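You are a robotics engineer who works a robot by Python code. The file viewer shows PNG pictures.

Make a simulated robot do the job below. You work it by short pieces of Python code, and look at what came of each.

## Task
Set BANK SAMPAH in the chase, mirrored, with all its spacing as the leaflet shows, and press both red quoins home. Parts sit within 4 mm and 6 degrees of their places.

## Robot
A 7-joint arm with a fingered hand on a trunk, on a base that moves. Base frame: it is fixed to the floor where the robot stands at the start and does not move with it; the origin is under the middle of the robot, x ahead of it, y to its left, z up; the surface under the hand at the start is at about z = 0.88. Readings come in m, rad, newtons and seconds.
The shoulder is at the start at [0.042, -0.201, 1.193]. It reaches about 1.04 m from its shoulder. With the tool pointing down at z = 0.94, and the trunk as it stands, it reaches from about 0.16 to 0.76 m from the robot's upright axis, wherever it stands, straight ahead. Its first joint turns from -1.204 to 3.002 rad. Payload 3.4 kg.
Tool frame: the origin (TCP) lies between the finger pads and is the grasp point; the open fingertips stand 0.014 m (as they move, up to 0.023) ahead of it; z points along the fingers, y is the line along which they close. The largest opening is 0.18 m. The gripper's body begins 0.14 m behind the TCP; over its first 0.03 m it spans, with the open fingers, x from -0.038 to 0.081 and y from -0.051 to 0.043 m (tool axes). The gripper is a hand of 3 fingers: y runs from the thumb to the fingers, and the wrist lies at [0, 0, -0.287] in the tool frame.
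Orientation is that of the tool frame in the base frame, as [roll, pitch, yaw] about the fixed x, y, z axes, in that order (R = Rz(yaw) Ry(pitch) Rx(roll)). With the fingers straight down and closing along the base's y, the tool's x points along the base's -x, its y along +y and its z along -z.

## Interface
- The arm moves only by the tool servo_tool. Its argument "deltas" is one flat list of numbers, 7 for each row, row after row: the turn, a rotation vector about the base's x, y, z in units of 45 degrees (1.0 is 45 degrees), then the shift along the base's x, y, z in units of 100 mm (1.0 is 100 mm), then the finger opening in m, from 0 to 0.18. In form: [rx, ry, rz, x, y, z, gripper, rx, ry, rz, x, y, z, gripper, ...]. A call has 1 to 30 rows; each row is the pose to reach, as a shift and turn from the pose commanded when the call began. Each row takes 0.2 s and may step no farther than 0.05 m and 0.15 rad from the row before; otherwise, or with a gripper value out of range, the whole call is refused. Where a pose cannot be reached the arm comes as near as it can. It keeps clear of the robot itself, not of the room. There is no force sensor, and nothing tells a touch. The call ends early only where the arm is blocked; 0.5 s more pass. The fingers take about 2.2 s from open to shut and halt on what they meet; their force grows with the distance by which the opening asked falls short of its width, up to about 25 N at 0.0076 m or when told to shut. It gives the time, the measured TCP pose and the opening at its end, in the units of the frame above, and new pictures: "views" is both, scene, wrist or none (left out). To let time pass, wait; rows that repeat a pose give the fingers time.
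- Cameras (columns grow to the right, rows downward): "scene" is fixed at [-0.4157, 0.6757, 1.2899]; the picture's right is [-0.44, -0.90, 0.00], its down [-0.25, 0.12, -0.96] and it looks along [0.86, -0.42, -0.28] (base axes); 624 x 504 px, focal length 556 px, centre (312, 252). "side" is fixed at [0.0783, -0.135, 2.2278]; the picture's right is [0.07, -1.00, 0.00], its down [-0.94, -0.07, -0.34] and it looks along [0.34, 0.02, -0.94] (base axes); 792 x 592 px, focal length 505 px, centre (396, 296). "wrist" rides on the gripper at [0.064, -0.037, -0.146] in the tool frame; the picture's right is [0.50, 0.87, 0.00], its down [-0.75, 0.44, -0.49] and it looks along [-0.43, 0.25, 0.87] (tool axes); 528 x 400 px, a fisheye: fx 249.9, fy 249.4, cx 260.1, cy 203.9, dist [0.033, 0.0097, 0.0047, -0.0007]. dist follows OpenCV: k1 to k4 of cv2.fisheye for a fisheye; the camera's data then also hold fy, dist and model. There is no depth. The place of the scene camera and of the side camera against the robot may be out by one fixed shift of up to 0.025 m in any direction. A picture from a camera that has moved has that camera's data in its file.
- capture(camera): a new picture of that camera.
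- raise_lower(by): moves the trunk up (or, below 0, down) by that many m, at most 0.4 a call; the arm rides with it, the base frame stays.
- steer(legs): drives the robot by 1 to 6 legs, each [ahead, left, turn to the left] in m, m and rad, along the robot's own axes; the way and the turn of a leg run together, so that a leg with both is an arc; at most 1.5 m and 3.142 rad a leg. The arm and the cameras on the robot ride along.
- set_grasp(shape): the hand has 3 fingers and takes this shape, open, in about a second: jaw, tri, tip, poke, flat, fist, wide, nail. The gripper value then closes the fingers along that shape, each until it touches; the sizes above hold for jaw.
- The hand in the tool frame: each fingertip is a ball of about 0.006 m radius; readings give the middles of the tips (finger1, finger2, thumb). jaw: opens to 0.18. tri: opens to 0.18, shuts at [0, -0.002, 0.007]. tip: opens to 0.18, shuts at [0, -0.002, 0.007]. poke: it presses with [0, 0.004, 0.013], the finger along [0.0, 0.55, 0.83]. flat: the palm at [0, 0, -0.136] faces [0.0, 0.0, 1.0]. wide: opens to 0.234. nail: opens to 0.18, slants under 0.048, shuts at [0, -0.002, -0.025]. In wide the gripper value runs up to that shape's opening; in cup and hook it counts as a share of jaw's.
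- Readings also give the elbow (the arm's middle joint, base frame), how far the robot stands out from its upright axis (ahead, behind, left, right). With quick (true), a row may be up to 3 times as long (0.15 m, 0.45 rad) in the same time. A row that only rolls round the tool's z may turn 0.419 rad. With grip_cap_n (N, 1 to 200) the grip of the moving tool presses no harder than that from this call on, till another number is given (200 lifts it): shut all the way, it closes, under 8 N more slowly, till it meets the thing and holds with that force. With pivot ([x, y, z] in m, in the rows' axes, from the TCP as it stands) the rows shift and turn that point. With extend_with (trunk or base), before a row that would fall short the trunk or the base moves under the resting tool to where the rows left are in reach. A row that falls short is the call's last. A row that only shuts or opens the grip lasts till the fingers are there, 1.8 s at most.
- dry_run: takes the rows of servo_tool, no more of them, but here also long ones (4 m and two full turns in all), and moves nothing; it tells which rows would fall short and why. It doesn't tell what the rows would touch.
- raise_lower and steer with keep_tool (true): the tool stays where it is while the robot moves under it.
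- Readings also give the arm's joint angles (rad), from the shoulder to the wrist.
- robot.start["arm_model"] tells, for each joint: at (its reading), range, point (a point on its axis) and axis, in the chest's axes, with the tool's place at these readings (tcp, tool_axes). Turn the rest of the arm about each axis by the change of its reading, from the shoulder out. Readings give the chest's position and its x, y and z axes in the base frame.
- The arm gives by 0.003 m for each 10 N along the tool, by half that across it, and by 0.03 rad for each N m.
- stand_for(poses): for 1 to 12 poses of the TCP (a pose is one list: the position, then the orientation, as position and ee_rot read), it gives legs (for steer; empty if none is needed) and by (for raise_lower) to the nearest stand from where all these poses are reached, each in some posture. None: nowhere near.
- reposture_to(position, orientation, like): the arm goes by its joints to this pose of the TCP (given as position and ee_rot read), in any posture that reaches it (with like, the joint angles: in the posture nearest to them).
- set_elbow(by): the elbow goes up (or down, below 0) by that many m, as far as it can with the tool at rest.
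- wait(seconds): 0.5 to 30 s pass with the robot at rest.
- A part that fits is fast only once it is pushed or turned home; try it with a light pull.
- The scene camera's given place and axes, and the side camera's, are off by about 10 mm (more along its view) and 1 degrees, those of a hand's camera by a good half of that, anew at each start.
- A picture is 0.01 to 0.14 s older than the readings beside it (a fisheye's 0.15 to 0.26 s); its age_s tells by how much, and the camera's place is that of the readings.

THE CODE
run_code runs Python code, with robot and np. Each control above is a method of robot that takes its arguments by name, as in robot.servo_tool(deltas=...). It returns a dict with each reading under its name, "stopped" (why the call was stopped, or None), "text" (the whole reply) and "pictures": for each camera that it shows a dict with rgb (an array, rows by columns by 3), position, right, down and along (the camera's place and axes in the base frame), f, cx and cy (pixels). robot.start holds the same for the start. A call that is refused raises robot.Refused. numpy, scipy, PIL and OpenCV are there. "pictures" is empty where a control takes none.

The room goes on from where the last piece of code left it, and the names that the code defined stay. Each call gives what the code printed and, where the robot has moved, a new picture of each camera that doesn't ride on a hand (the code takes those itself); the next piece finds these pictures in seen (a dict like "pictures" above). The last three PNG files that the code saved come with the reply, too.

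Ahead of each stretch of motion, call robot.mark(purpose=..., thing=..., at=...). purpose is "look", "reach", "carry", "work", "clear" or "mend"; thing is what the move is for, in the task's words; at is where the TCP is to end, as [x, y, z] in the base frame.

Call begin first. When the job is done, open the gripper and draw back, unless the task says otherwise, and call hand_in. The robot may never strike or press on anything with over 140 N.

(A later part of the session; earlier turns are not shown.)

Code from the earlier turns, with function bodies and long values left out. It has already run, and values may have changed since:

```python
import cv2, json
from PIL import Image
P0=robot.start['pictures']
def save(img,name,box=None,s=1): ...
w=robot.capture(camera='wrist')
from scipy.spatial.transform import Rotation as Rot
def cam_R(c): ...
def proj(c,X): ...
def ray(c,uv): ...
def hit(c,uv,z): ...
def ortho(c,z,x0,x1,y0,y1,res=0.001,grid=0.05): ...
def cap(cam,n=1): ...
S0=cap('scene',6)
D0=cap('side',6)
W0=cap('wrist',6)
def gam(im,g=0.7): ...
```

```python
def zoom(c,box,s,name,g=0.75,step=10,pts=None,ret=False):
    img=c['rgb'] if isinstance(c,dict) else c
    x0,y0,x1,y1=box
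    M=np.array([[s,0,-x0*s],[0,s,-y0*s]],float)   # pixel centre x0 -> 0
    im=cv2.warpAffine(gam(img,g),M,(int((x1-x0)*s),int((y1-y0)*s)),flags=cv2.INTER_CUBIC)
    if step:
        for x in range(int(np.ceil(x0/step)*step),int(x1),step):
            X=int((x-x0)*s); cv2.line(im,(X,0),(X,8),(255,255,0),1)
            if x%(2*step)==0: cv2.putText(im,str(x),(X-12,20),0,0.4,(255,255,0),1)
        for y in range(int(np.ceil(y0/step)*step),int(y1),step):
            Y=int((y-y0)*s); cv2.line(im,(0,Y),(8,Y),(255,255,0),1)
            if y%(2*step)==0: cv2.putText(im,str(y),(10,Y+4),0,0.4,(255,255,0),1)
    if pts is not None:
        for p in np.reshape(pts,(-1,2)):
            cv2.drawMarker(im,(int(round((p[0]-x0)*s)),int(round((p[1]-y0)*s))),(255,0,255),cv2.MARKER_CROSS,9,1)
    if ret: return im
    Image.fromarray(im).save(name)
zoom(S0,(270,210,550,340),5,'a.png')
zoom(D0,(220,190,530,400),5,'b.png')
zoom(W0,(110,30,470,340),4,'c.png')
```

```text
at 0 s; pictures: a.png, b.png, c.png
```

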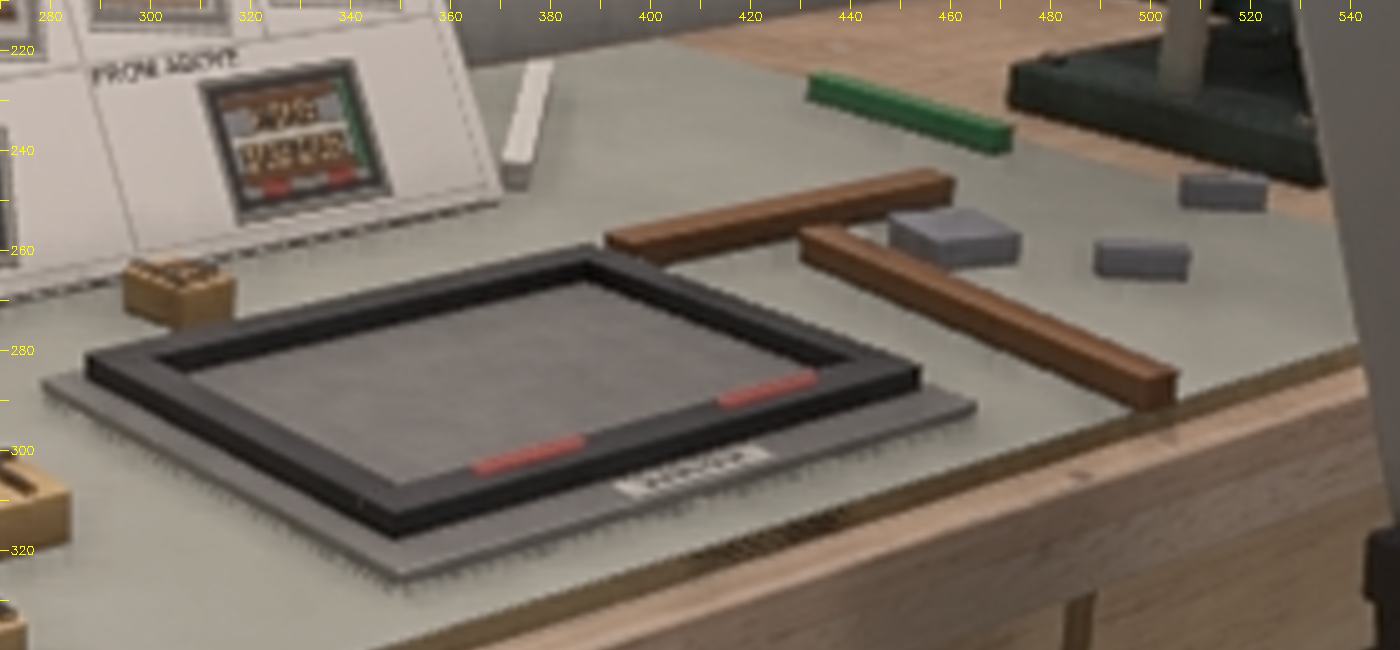

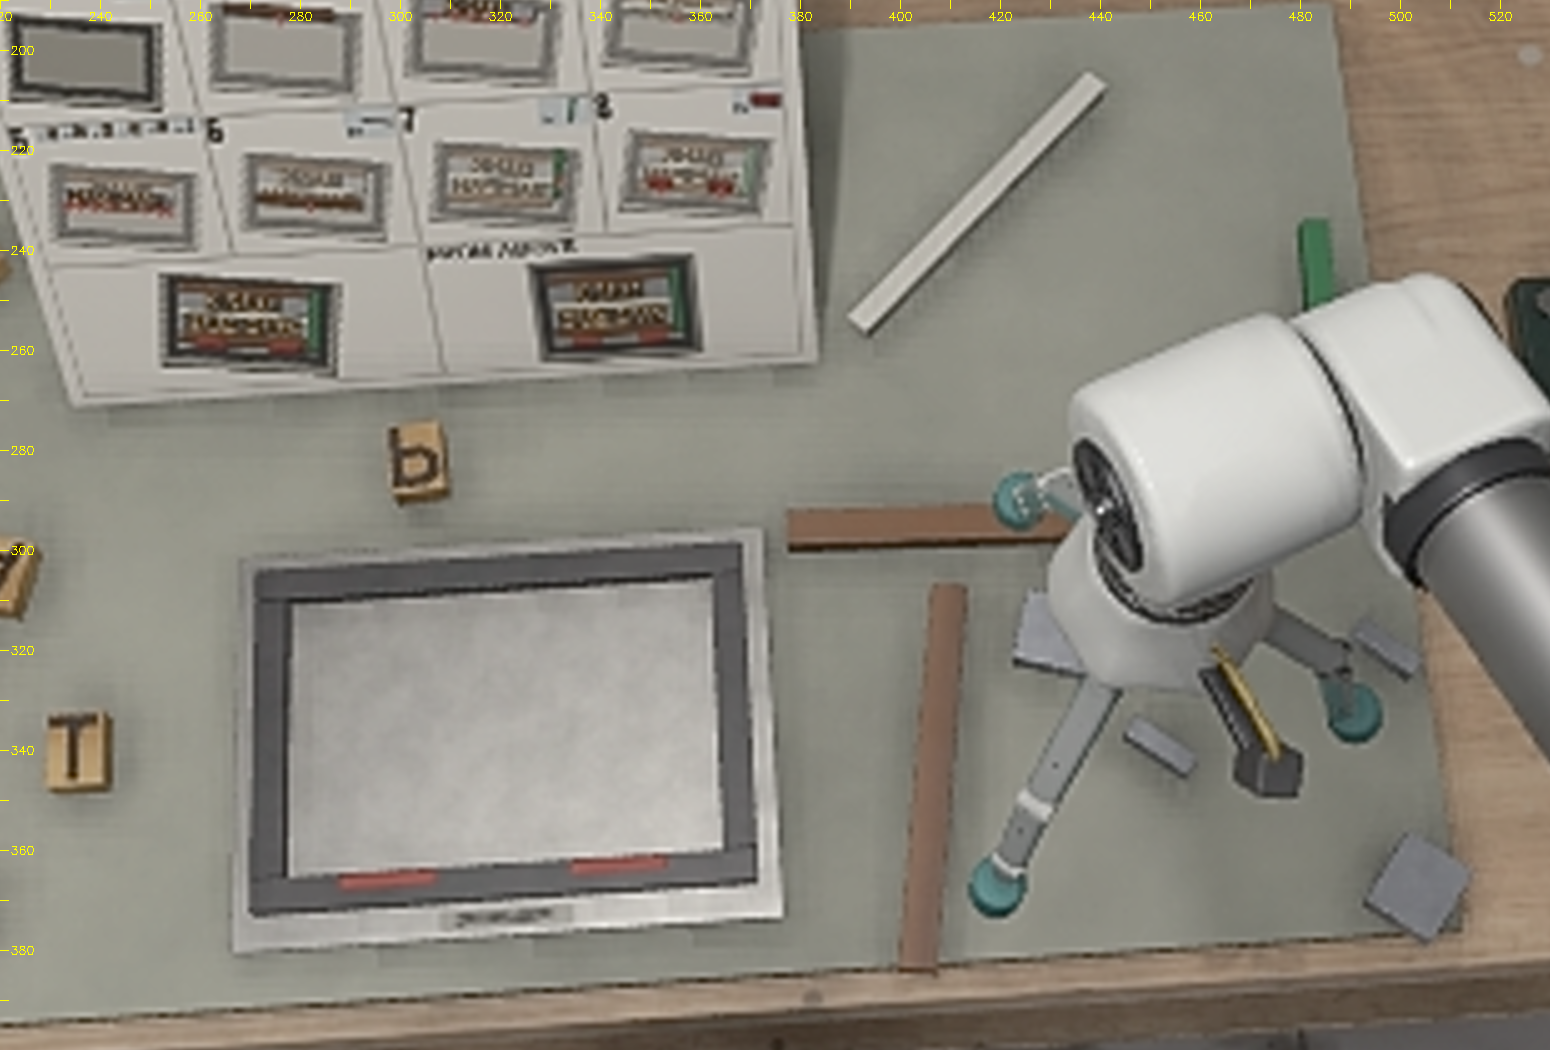

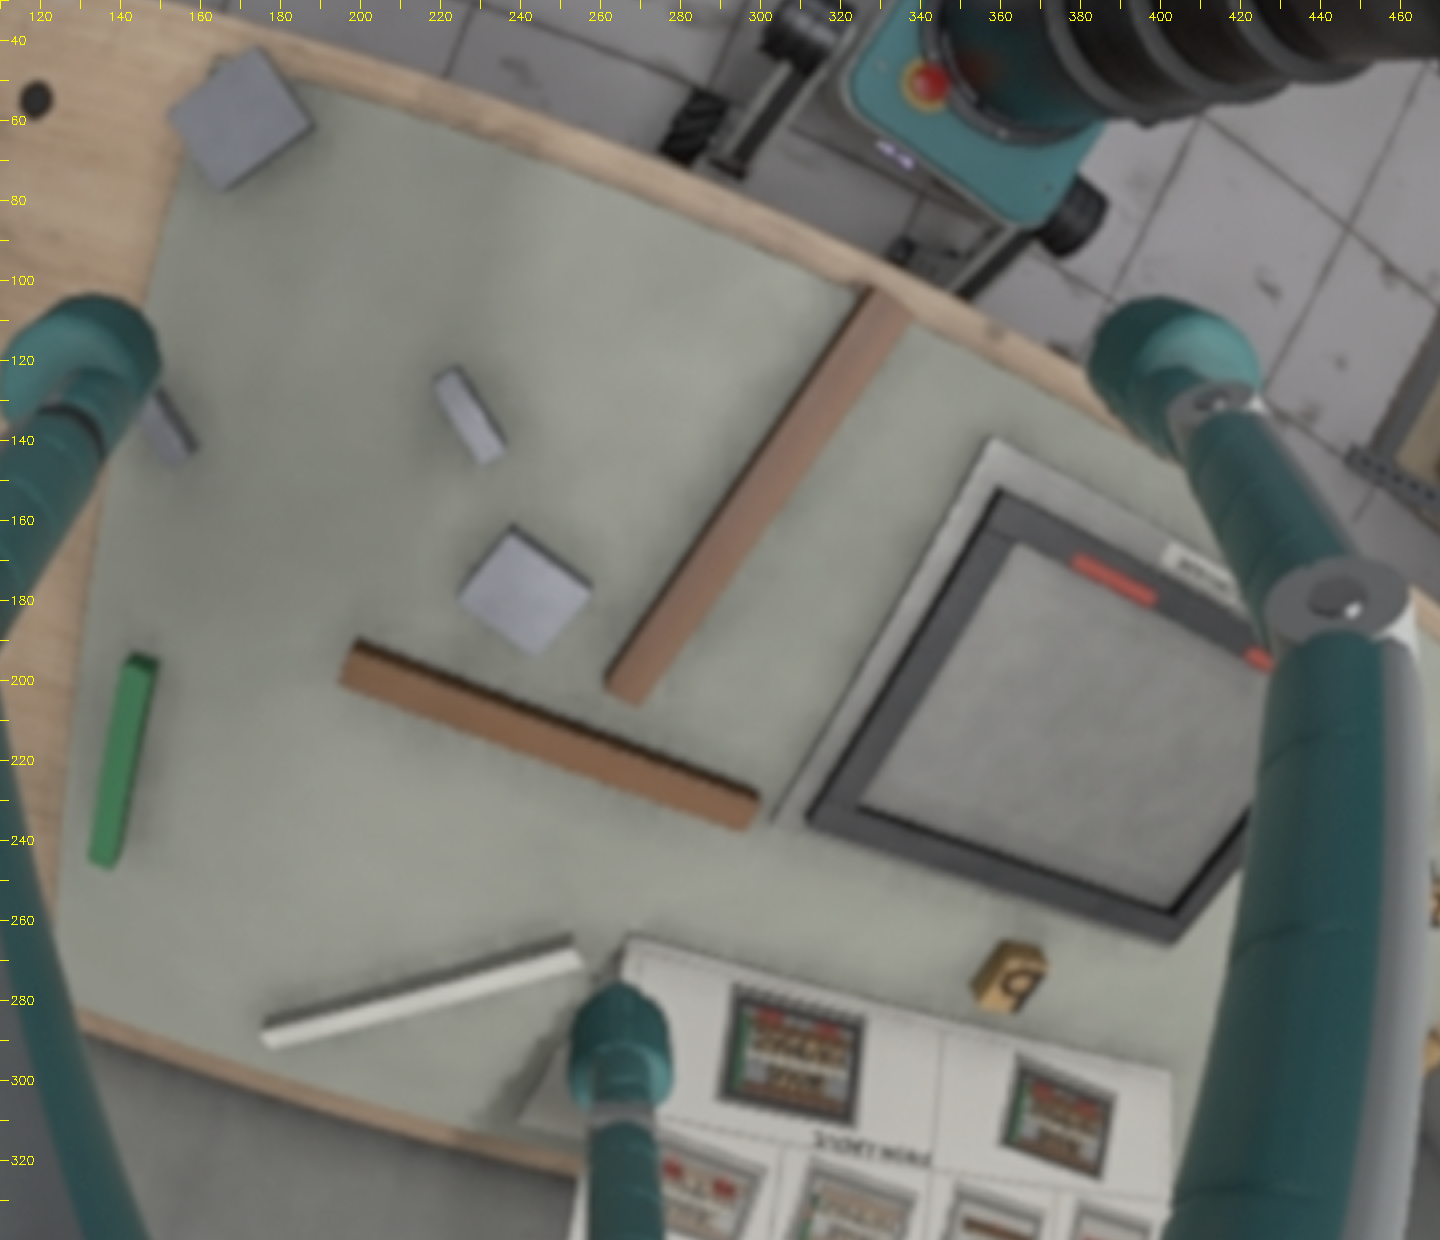

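```python
from scipy.optimize import least_squares
def RT(rd): return Rot.from_euler('xyz',rd['ee_rot']).as_matrix(), np.array(rd['position'])
def sc(X,Y): return (270+X/5,210+Y/5)
def sd(X,Y): return (220+X/5,190+Y/5)
def wr(X,Y): return (110+X/4,30+Y/4)
obs={ 'pl_nr':dict(S=sc(977,405),D=sd(782,915),W=wr(995,437)),
'pl_nl':dict(S=sc(402,576),D=sd(234,953)),
'pl_fl':dict(S=sc(41,383),D=sd(240,560)),
'co_fr':dict(S=sc(590,243),D=sd(742,543),W=wr(812,828)),
'co_fl':dict(S=sc(85,355),D=sd(254,570),W=wr(1172,947)),
'co_nr':dict(S=sc(920,367),D=sd(757,880),W=wr(1003,490)),
'co_nl':dict(S=sc(395,515),D=sd(248,912)),
'r1':dict(S=sc(815,376),D=sd(666,861),W=wr(1075,561)),
'r2':dict(S=sc(720,402),D=sd(571,867),W=wr(1157,601)),
'r3':dict(S=sc(586,440),D=sd(435,876),W=wr(1247,655)),
'r4':dict(S=sc(474,471),D=sd(339,882)),
'lf_br':dict(S=sc(501,201),D=sd(819,361),W=wr(628,935)),
'lf_bl':dict(S=(210.4,282.1),D=sd(75,406),W=wr(1173,1072)),
'lf_tl':dict(S=(165+55/6-.42,125+97/6-.42),D=(110+333/3.5-.36,150+83/3.5-.36)),
'lf_tr':dict(S=(165+1026/6-.42,125+54/6-.42),D=(110+938/3.5-.36,150+48/3.5-.36)),
'wh_n':dict(S=sc(517,163),D=sd(860,325),W=wr(578,958)),
'wh_f':dict(S=sc(540,62),D=sd(1098,80),W=wr(266,1040)),
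'gr_f':dict(S=sc(820,73),D=sd(1313,219),W=wr(102,866)),
'gr_n':dict(S=sc(1003,127),W=wr(138,665)),
'b2_f':dict(S=sc(820,228),D=sd(950,584),W=wr(625,699)),
'b2_n':dict(S=sc(1160,373),D=sd(918,970),W=wr(895,305)),
'b1_l':dict(S=sc(621,238),D=sd(788,526),W=wr(754,815)),
'b1_r':dict(S=sc(942,173),W=wr(346,668)),
't1':dict(S=sc(1142,243),D=sd(1161,744),W=wr(470,417)),
't2':dict(S=sc(1223,177),D=sd(1387,645)),
'q1':dict(S=sc(955,222),W=wr(525,595)),
'q2':dict(D=sd(1419,885),W=wr(240,120)),
'mat_nl':dict(S=(20+368/3-.33,210+585/3-.33),D=(110+69/3.5-.36,150+877/3.5-.36)),
'mat_fl':dict(S=(20+78/3-.33,210+205/3-.33),D=(110+141/3.5-.36,150+210/3.5-.36)),
'mat_fr':dict(S=sc(665,40),D=sd(1333,3)),
}
R0,p0=RT(robot.start)
tips0=np.array(robot.start['fingertips'])@R0.T+p0
tipobs=[(0,'D',sd(997,888)),(0,'W',wr(1170,365)),(1,'S',(465.6,148.2)),(1,'D',sd(1018,501)),(1,'W',wr(620,1040)),(2,'D',sd(1353,712)),(2,'W',wr(85,360))]
def adj(c,d):
    c=dict(c); Rm=Rot.from_rotvec(d[3:6]).as_matrix()
    c['position']=c['position']+d[:3]
    for k in('right','down','along'): c[k]=Rm@c[k]
    return c
def tri(cs,uvs):
    A=np.zeros((3,3));b=np.zeros(3)
    for c,uv in zip(cs,uvs):
        d=ray(c,uv); M=np.eye(3)-np.outer(d,d); A+=M; b+=M@c['position']
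    return np.linalg.solve(A,b)
C0=dict(S=S0,D=D0,W=W0); names=list(obs)
X0=np.array([tri([C0[k] for k in obs[n]],list(obs[n].values())) for n in names])
def res(p):
    C=dict(S=adj(S0,p[0:6]),D=adj(D0,p[6:12]),W=adj(W0,p[12:18])); X=p[20:].reshape(-1,3); r=[]
    for i,n in enumerate(names):
        for k,uv in obs[n].items(): r+=list((proj(C[k],X[i])-uv)/0.5)
    for i,k,uv in tipobs:
        t=np.array(robot.start['fingertips'][i]); t=t+np.array([*(t[:2]/np.linalg.norm(t[:2])*p[18]),p[19]])
        r+=list((proj(C[k],R0@t+p0)-uv)/1.0)
    Z=dict(zip(names,X[:,2]))
    for g in (['pl_nr','pl_nl','pl_fl'],['co_fr','co_fl','co_nr','co_nl','r1','r2','r3','r4'],['mat_nl','mat_fl','mat_fr'],['wh_n','wh_f','gr_f','gr_n','b2_f','b2_n','b1_l','b1_r']):
        m=np.mean([Z[a] for a in g]); r+=[(Z[a]-m)/0.0005 for a in g]
    r+=list(p[0:3]/0.02)+list(p[3:6]/0.015)+list(p[6:9]/0.02)+list(p[9:12]/0.015)+list(p[12:15]/0.004)+list(p[15:18]/0.008)+[p[18]/0.005,p[19]/0.008]
    return np.array(r)
sol=least_squares(res,np.r_[np.zeros(20),X0.ravel()],loss='soft_l1',x_scale=0.01)
np.set_printoptions(precision=4,suppress=True,linewidth=160)
print(sol.x[:18].reshape(3,6),sol.x[18:20],np.sqrt(np.mean(sol.fun**2)))
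XP=dict(zip(names,sol.x[20:].reshape(-1,3)))
for n in names: print(n,XP[n])
Sc=adj(S0,sol.x[:6]);Dc=adj(D0,sol.x[6:12]);Wc=adj(W0,sol.x[12:18])
def leaf(c,u0=0,u1=1,v0=0,v1=1,res=0.0004):
    o=XP['lf_tl']; ex=XP['lf_tr']-o; ey=XP['lf_bl']-o
    U,V=np.meshgrid(np.arange(u0,u1,res/np.linalg.norm(ex)),np.arange(v0,v1,res/np.linalg.norm(ey)))
    uv=proj(c,o+U[...,None]*ex+V[...,None]*ey).astype(np.float32)
    return cv2.remap(c['rgb'],uv[...,0],uv[...,1],cv2.INTER_CUBIC)
save(np.vstack([gam(leaf(c,0.1,0.95,0.68,1,0.00022)) for c in (Sc,Dc,Wc)]),'a.png')
```

```text
[[-0.0097  0.0041 -0.0183 -0.0101  0.0144 -0.0307]
 [-0.0053  0.0062 -0.0209  0.0042  0.0066  0.0026]
 [ 0.0044 -0.0028  0.0001 -0.0064  0.0005  0.0006]] [ 0.0048 -0.0045] 0.5371211431152467
pl_nr [ 0.3193 -0.0528  0.8963]
pl_nl [0.2796 0.2302 0.8963]
pl_fl [0.4941 0.2616 0.8963]
co_fr [ 0.5191 -0.0127  0.9096]
co_fl [0.4848 0.2476 0.9093]
co_nr [ 0.3355 -0.0396  0.9091]
co_nl [0.2984 0.2222 0.9094]
r1 [0.3418 0.009  0.9096]
r2 [0.3343 0.0592 0.9097]
r3 [0.3255 0.1268 0.9096]
r4 [0.3182 0.1778 0.9095]
lf_br [ 0.6375 -0.0459  0.8925]
lf_bl [0.5773 0.3702 0.8955]
lf_tl [0.7254 0.3896 1.1565]
lf_tr [ 0.7835 -0.026   1.156 ]
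wh_n [ 0.6559 -0.067   0.9048]
wh_f [ 0.8215 -0.1939  0.9048]
gr_f [ 0.739  -0.3214  0.9048]
gr_n [ 0.6047 -0.335   0.9048]
b2_f [ 0.5048 -0.128   0.905 ]
b2_n [ 0.2978 -0.1256  0.9048]
b1_l [ 0.5308 -0.0383  0.9048]
b1_r [ 0.5536 -0.2447  0.9048]
t1 [ 0.4243 -0.2462  0.9053]
t2 [ 0.4883 -0.365   0.9049]
q1 [ 0.4822 -0.19    0.906 ]
q2 [ 0.36   -0.3838  0.8992]
mat_nl [0.2035 0.5785 0.8893]
mat_fl [0.7563 0.6563 0.8895]
mat_fr [ 0.8919 -0.3329  0.8893]
at 0 s; pictures: a.png
```

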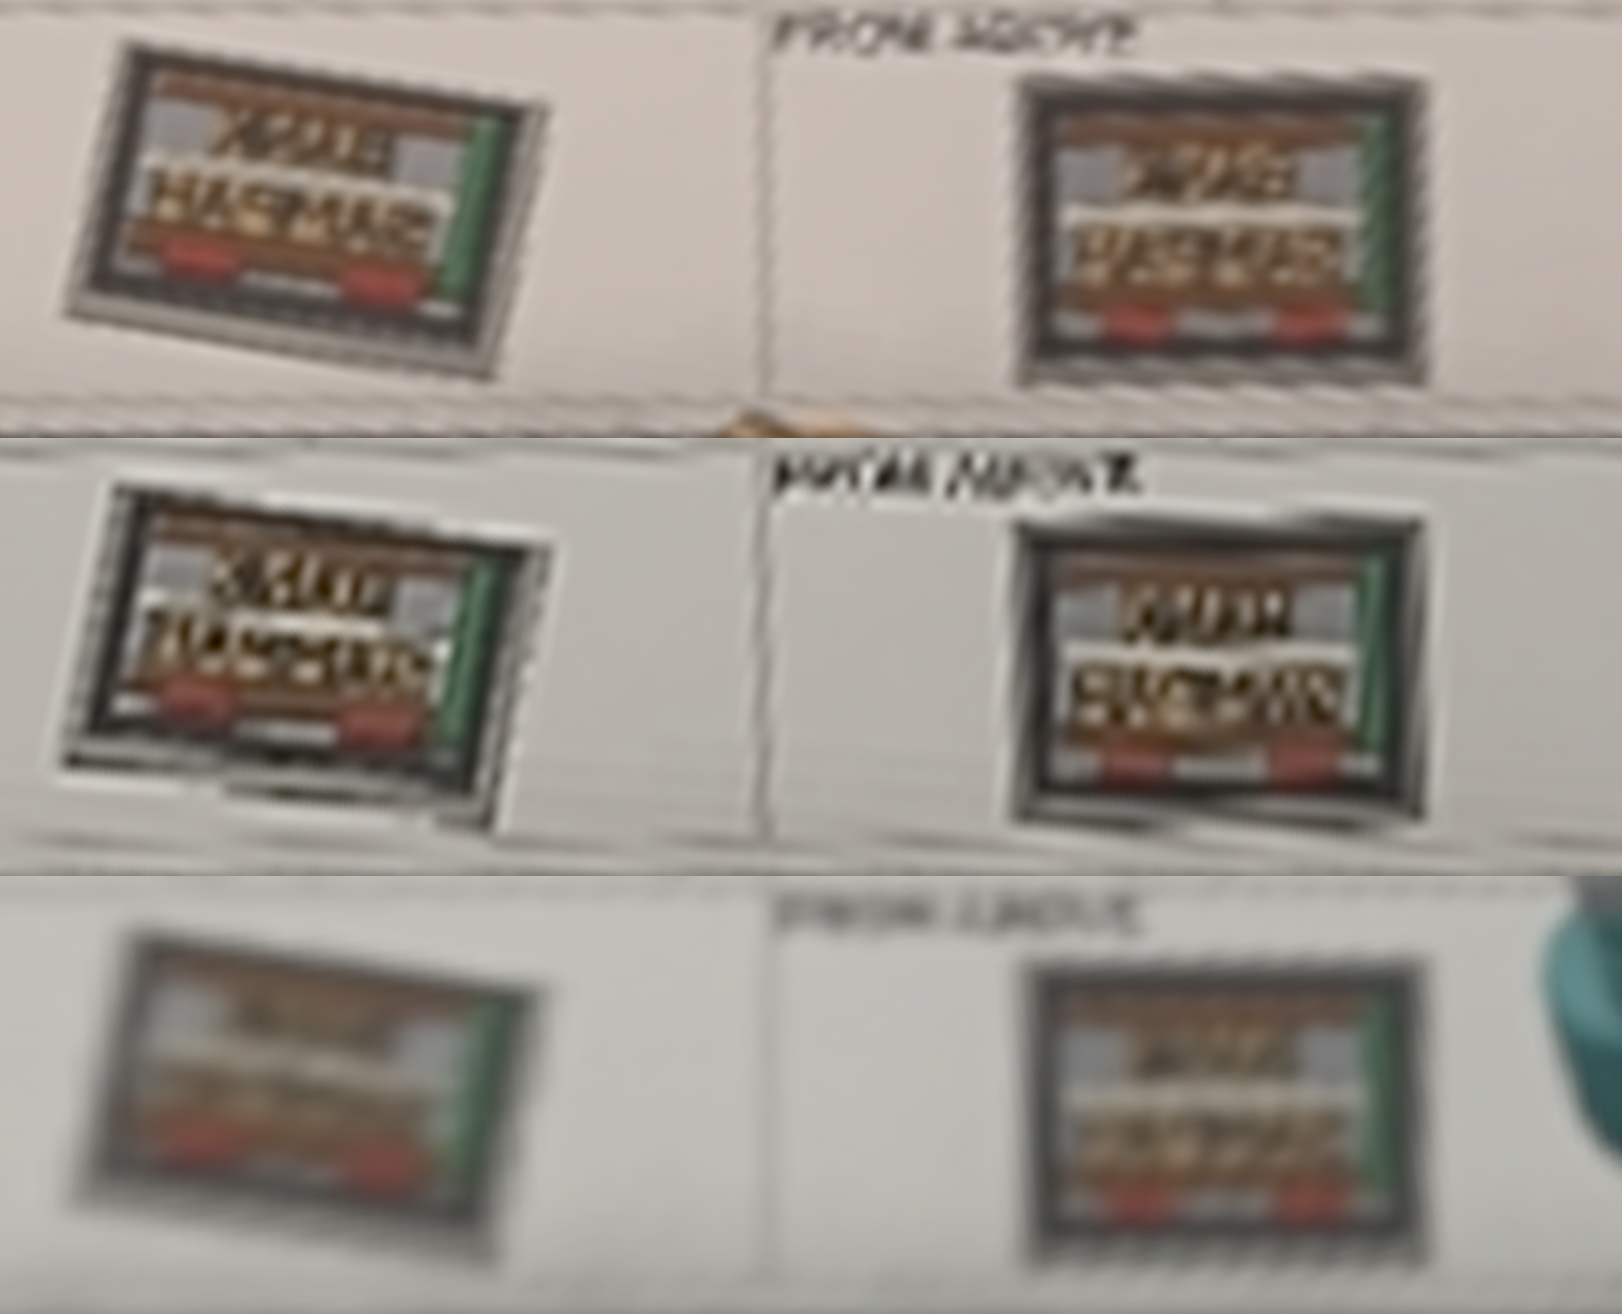

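```python
RD=np.diag([-1.,1,-1])
def Rz(a): return Rot.from_euler('z',a,degrees=True).as_matrix()
def Rtool(psi): return Rz(psi)@RD
def pose(p,psi): return list(map(float,p))+list(map(float,Rot.from_matrix(Rtool(psi)).as_euler('xyz')))
L={'M':(0.69,0.555,0),'A1':(0.67,0.45,0),'K':(0.605,0.53,0),'A3':(0.47,0.64,0),'Q1':(0.6,0.66,0),'N':(0.245,0.49,0)}
Rr={'wh':(0.74,-0.13,140),'gr':(0.67,-0.33,0),'q2':(0.36,-0.38,0),'t2':(0.49,-0.365,0)}
ch=[pose((0.42,0.2,0.92),8),pose((0.42,0.0,0.92),8)]
for nm,ps in (('left',[pose((x,y,0.92),a) for x,y,a in L.values()]+ch),('right',[pose((x,y,0.92),a) for x,y,a in Rr.values()]+ch),('all',[pose((x,y,0.92),a) for x,y,a in list(L.values())+list(Rr.values())]+ch),('K',[pose((0.605,0.53,0.92),0),pose((0.5,0.54,0.92),0),pose((0.245,0.49,0.92),0)]+ch)):
    print(nm,robot.stand_for(poses=ps)['text'])
save(gam(ortho(Dc,0.914,0.2,0.76,0.1,0.72,0.0005)),'a.png')
zoom(S0,(60,330,624,504),2.6,'b.png',g=0.5)
zoom(W0,(250,0,528,160),5,'c.png',g=0.6)
```

```text
left legs: [[0.0, 0.15, 0.0], [0.0, 0.0, 1.571]]
by: -0.1
right legs: [[0.0, 0.0, 0.524]]
by: 0.0
all legs: [[0.0, 0.075, 0.0], [0.0, 0.0, 1.571]]
by: 0.0
K legs: [[0.0, 0.3, 0.0], [0.0, 0.0, 0.262]]
by: -0.2
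at 0 s; pictures: scene, side, a.png, b.png, c.png
```

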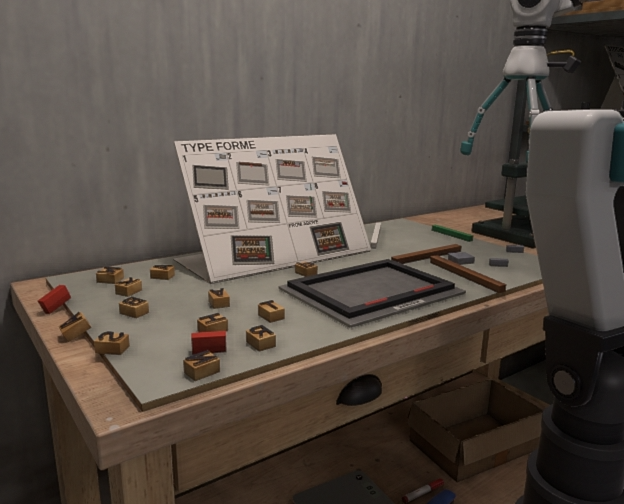

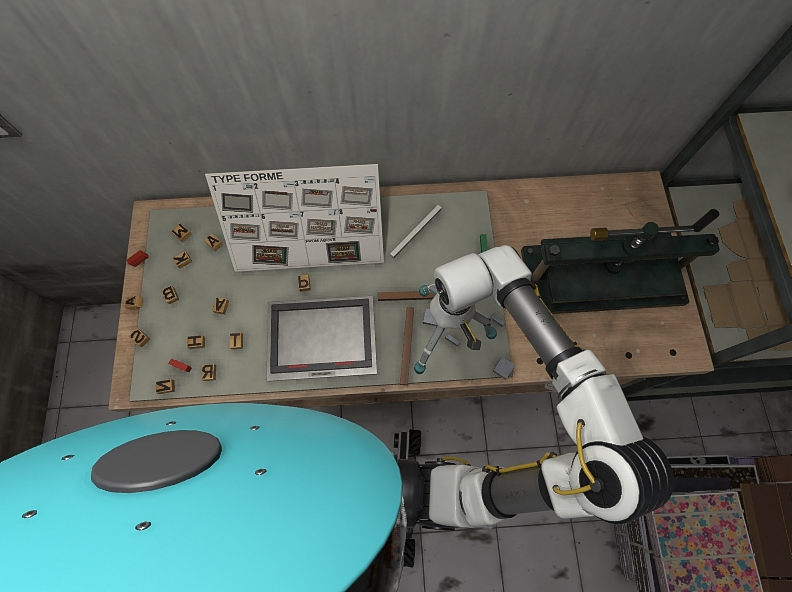

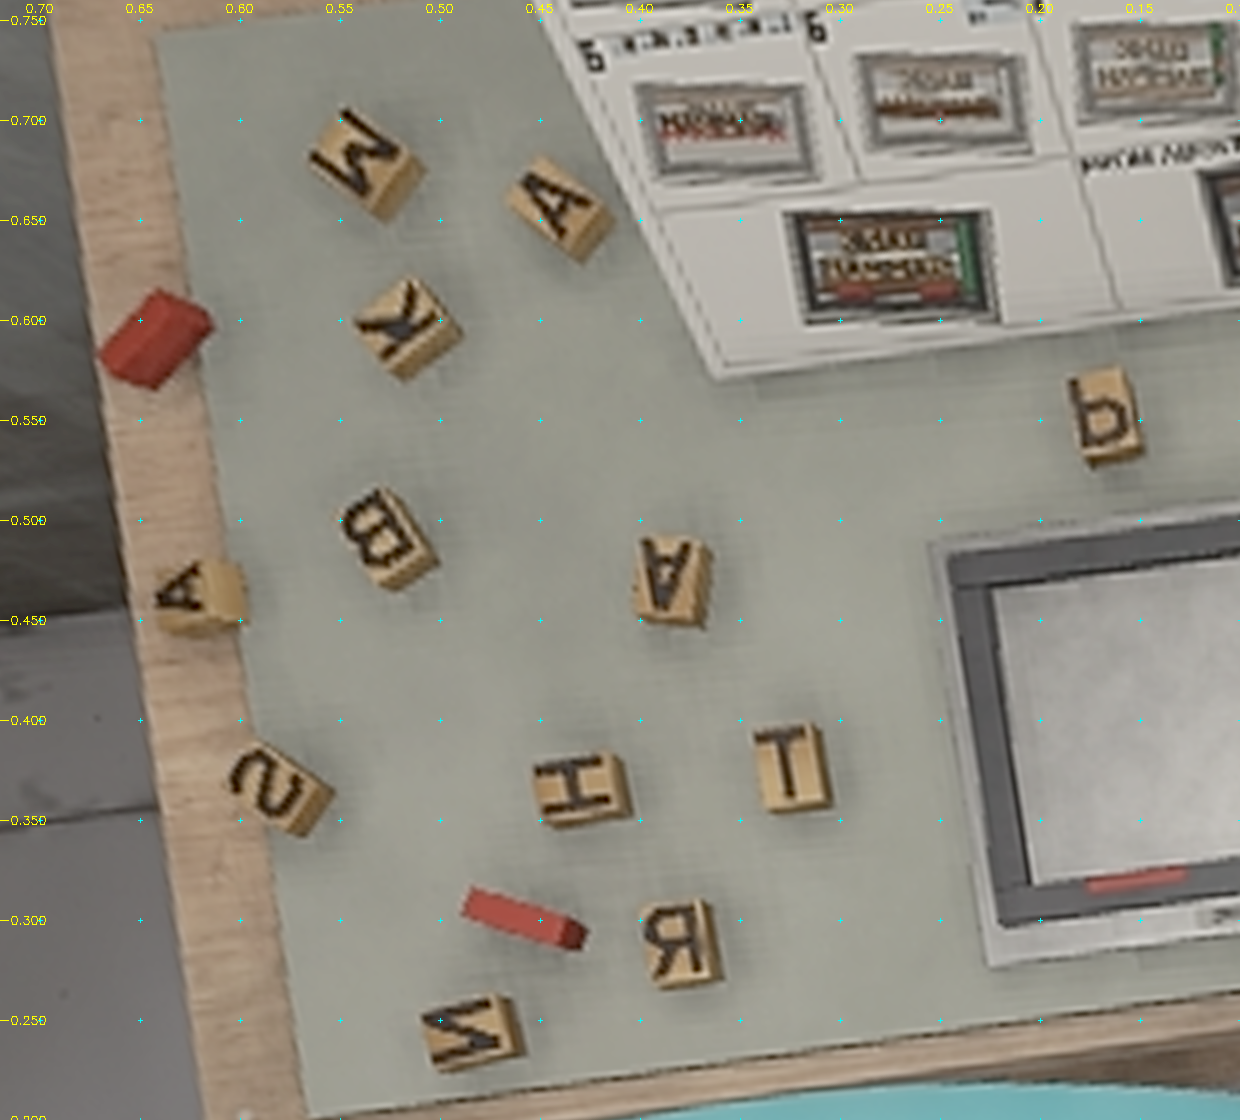

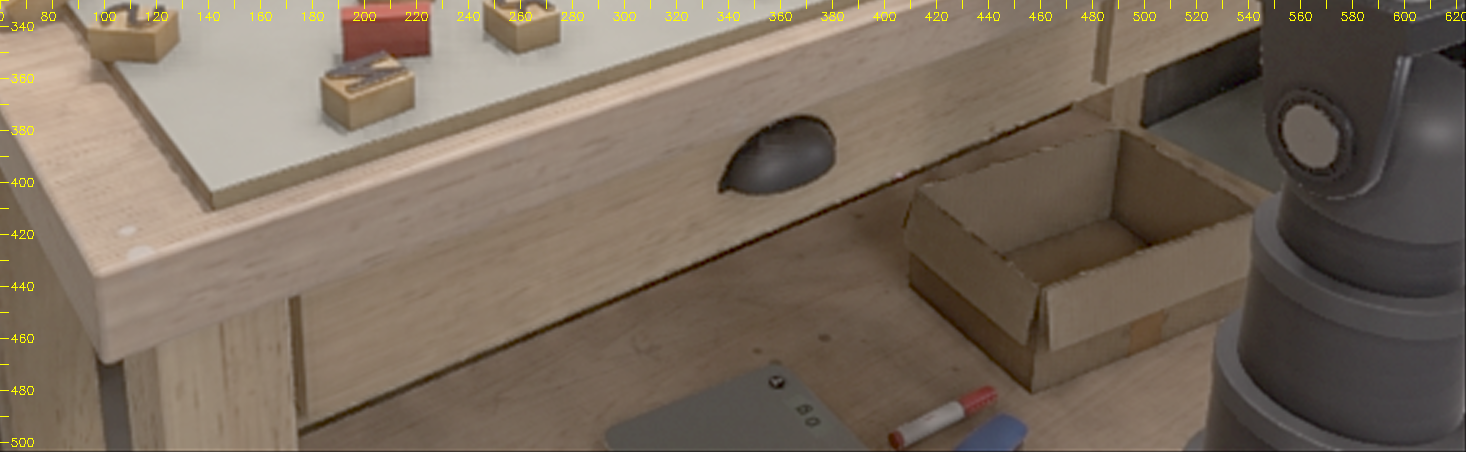

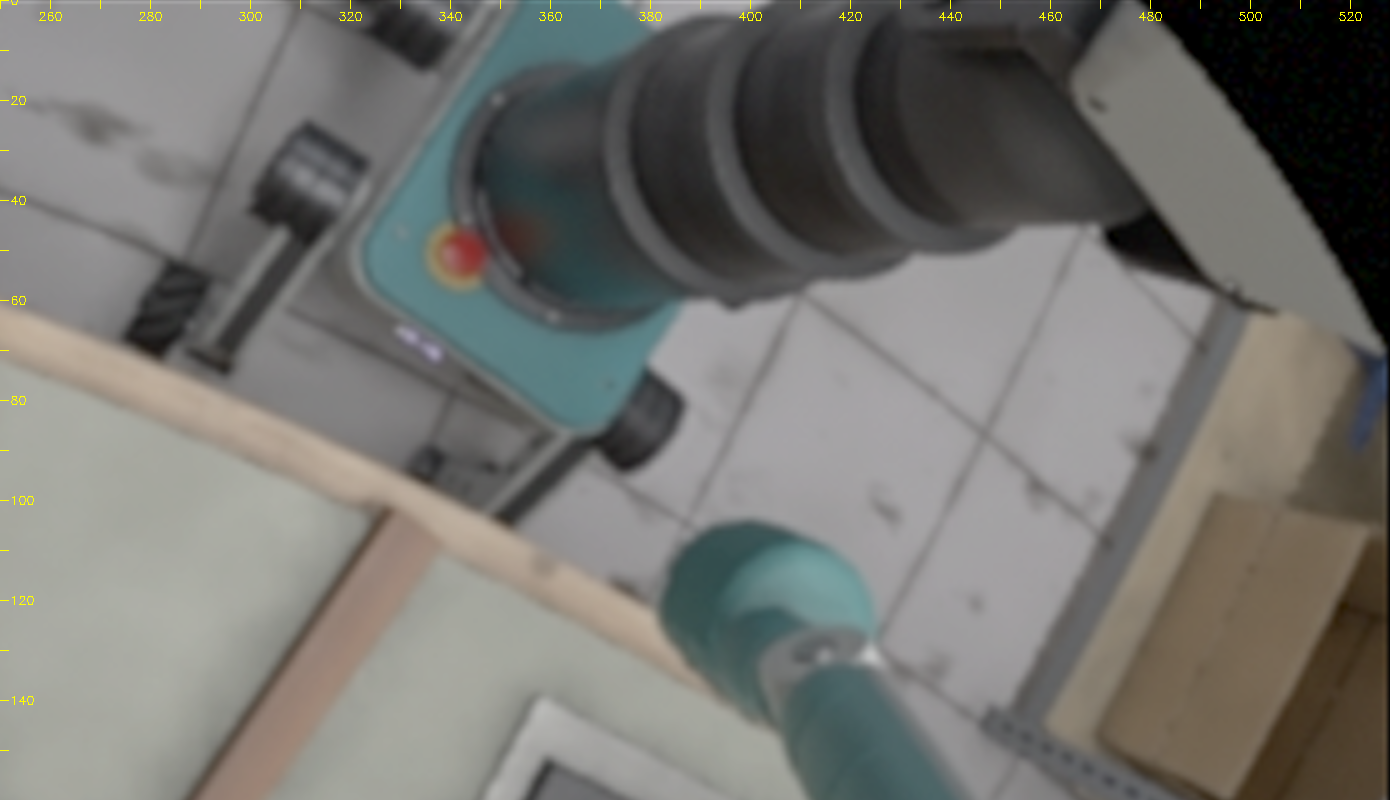

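```python
def Rs(s): return Rot.from_rotvec(np.radians([s[4],s[5],0])).as_matrix()@Rtool(s[3])
cur=np.array([*robot.start['position'],0,0,0,0.18],float)   # commanded x,y,z,psi,tx,ty,grip
LOG=[]; last=dict(robot.start)
def K(p=None,psi=None,g=None,t=None,v=0.22,z=None,d=None,n=0): return dict(p=p,psi=psi,g=g,t=t,v=v,z=z,d=d,n=n)
def plan(keys,s0=None,blend=0.35):
    s=(cur if s0 is None else s0).copy(); T=[0];Sx=[s.copy()]
    for k in keys:
        e=s.copy()
        if k['p'] is not None: e[:len(k['p'])]=k['p']
        if k['z'] is not None: e[2]=k['z']
        if k['d'] is not None: e[:3]+=k['d']
        if k['psi'] is not None: e[3]=k['psi']
        if k['t'] is not None: e[4:6]=k['t']
        if k['g'] is not None: e[6]=k['g']
        dt=max(np.linalg.norm(e[:3]-s[:3])/k['v'],np.linalg.norm(e[3:6]-s[3:6])/39.,abs(e[6]-s[6])/0.08,k['n']*0.2,0.02)
        T.append(T[-1]+dt);Sx.append(e);s=e
    T=np.array(T);Sx=np.array(Sx); n=int(np.ceil((T[-1]+blend)/0.2-1e-6)); tt=np.arange(1,n+1)*(T[-1]+blend)/n
    off=np.linspace(0,blend,15)
    return np.array([[np.interp(t-off,T,Sx[:,j]).mean() for j in range(7)] for t in tt])
def rows_of(P,s0):
    R0_=Rs(s0); out=[]
    for s in P:
        out+=list(Rot.from_matrix(Rs(s)@R0_.T).as_rotvec()/(np.pi/4))+list((s[:3]-s0[:3])/0.1)+[float(np.clip(s[6],0,0.18))]
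    return [float(a) for a in out]
def show(r):
    R,p=RT(r); e=Rot.from_matrix(R@Rs(cur).T).as_rotvec()
    print('t %.1f'%r['time_s'],'pos',p,'err mm',np.round((p-cur[:3])*1e3,1),'rot err deg',np.round(np.degrees(e),2),'w',r['grip_width'],'stop',r['stopped'])
    print('   tips',r['fingertips'],'q',r['joint angles'])
def run(P,quiet=False,**kw):
    global cur,last
    n=len(P); m=int(np.ceil(n/30)); 
    for ch in np.array_split(np.arange(n),m):
        r=robot.servo_tool(deltas=rows_of(P[ch],cur),**kw); cur=P[ch[-1]].copy(); last=r; LOG.append((cur.copy(),{k:v for k,v in r.items() if k!='pictures'}))
        if r['stopped'] or np.linalg.norm(np.array(r['position'])-cur[:3])>0.006:
            show(r); print(r['text']); raise RuntimeError('short')
    if not quiet: show(r)
    return r
def go(*keys,blend=0.35,quiet=False,**kw): return run(plan(keys,blend=blend),quiet=quiet,**kw)
def dry(*keys,s0=None):
    P=plan(keys,s0=s0); idx=np.unique(np.round(np.linspace(0,len(P)-1,min(len(P),30))).astype(int))
    print(robot.dry_run(deltas=rows_of(P[idx],cur))['text'])
def grip(g,quiet=False,**kw):
    s=cur.copy(); s[6]=g; return run(s[None],quiet=quiet,**kw)
WS=[]
def wcap(n=6):
    c=cap('wrist',n); c['rd']={k:v for k,v in last.items() if k not in('pictures','text')}; c['cmd']=cur.copy(); WS.append(c); return c
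W0['rd']={k:v for k,v in robot.start.items() if k not in('pictures','text')}; W0['cmd']=cur.copy(); WS.append(W0)
tgt=[0.537,-0.142,0.955]
ks=[K([0.537,-0.142,0.99],96.3,0.05),K(tgt,v=0.12)]
dry(*ks)
robot.mark(purpose='reach',thing='brown head bar',at=tgt)
r=go(*ks); print(r['text'])
W1=wcap(); zoom(W1,(0,0,528,400),2.8,'a.png',step=20)
```

```text
every row is in reach
fingertips at the last pose, as now bent (base frame): [[0.497, -0.228, 0.949], [0.479, -0.063, 0.949], [0.631, -0.13, 0.949]]
t 4.5 pos [ 0.5354 -0.1416  0.9558] err mm [-1.6  0.4  0.8] rot err deg [ 0.03  0.21 -0.12] w 0.0512 stop None
   tips [[0.0266, 0.0157, 0.0072], [-0.0274, 0.0153, 0.0077], [-0.0004, -0.0311, 0.0069]] q [-0.904, 2.52, 0.846, 1.686, -1.11, 1.21, 0.693]
time_s: 4.5
position: [0.5354, -0.1416, 0.9558]
ee_rot: [3.138, 0.001, -1.463]
grip_width: 0.0512
shape: jaw
fingertips: [[0.0266, 0.0157, 0.0072], [-0.0274, 0.0153, 0.0077], [-0.0004, -0.0311, 0.0069]]
joint angles: [-0.904, 2.52, 0.846, 1.686, -1.11, 1.21, 0.693]
elbow: [0.328, -0.4048, 1.358]
joints allow a turn about the tool's z of: [2.269, -3.665]
trunk travel left (down, up): [-0.3, 0.242]
robot x, y, heading: [-0.0008, 0.0014, -0.0]
stands out: [0.64, 0.256, 0.238, 0.497]
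chest position: [0.0252, -0.0049, 1.1934]
chest axes: [[0.9971, 0.0003, -0.0756], [0.0, 1.0, 0.0039], [0.0756, -0.0039, 0.9971]]
at 5 s; pictures: scene, side, a.png
```

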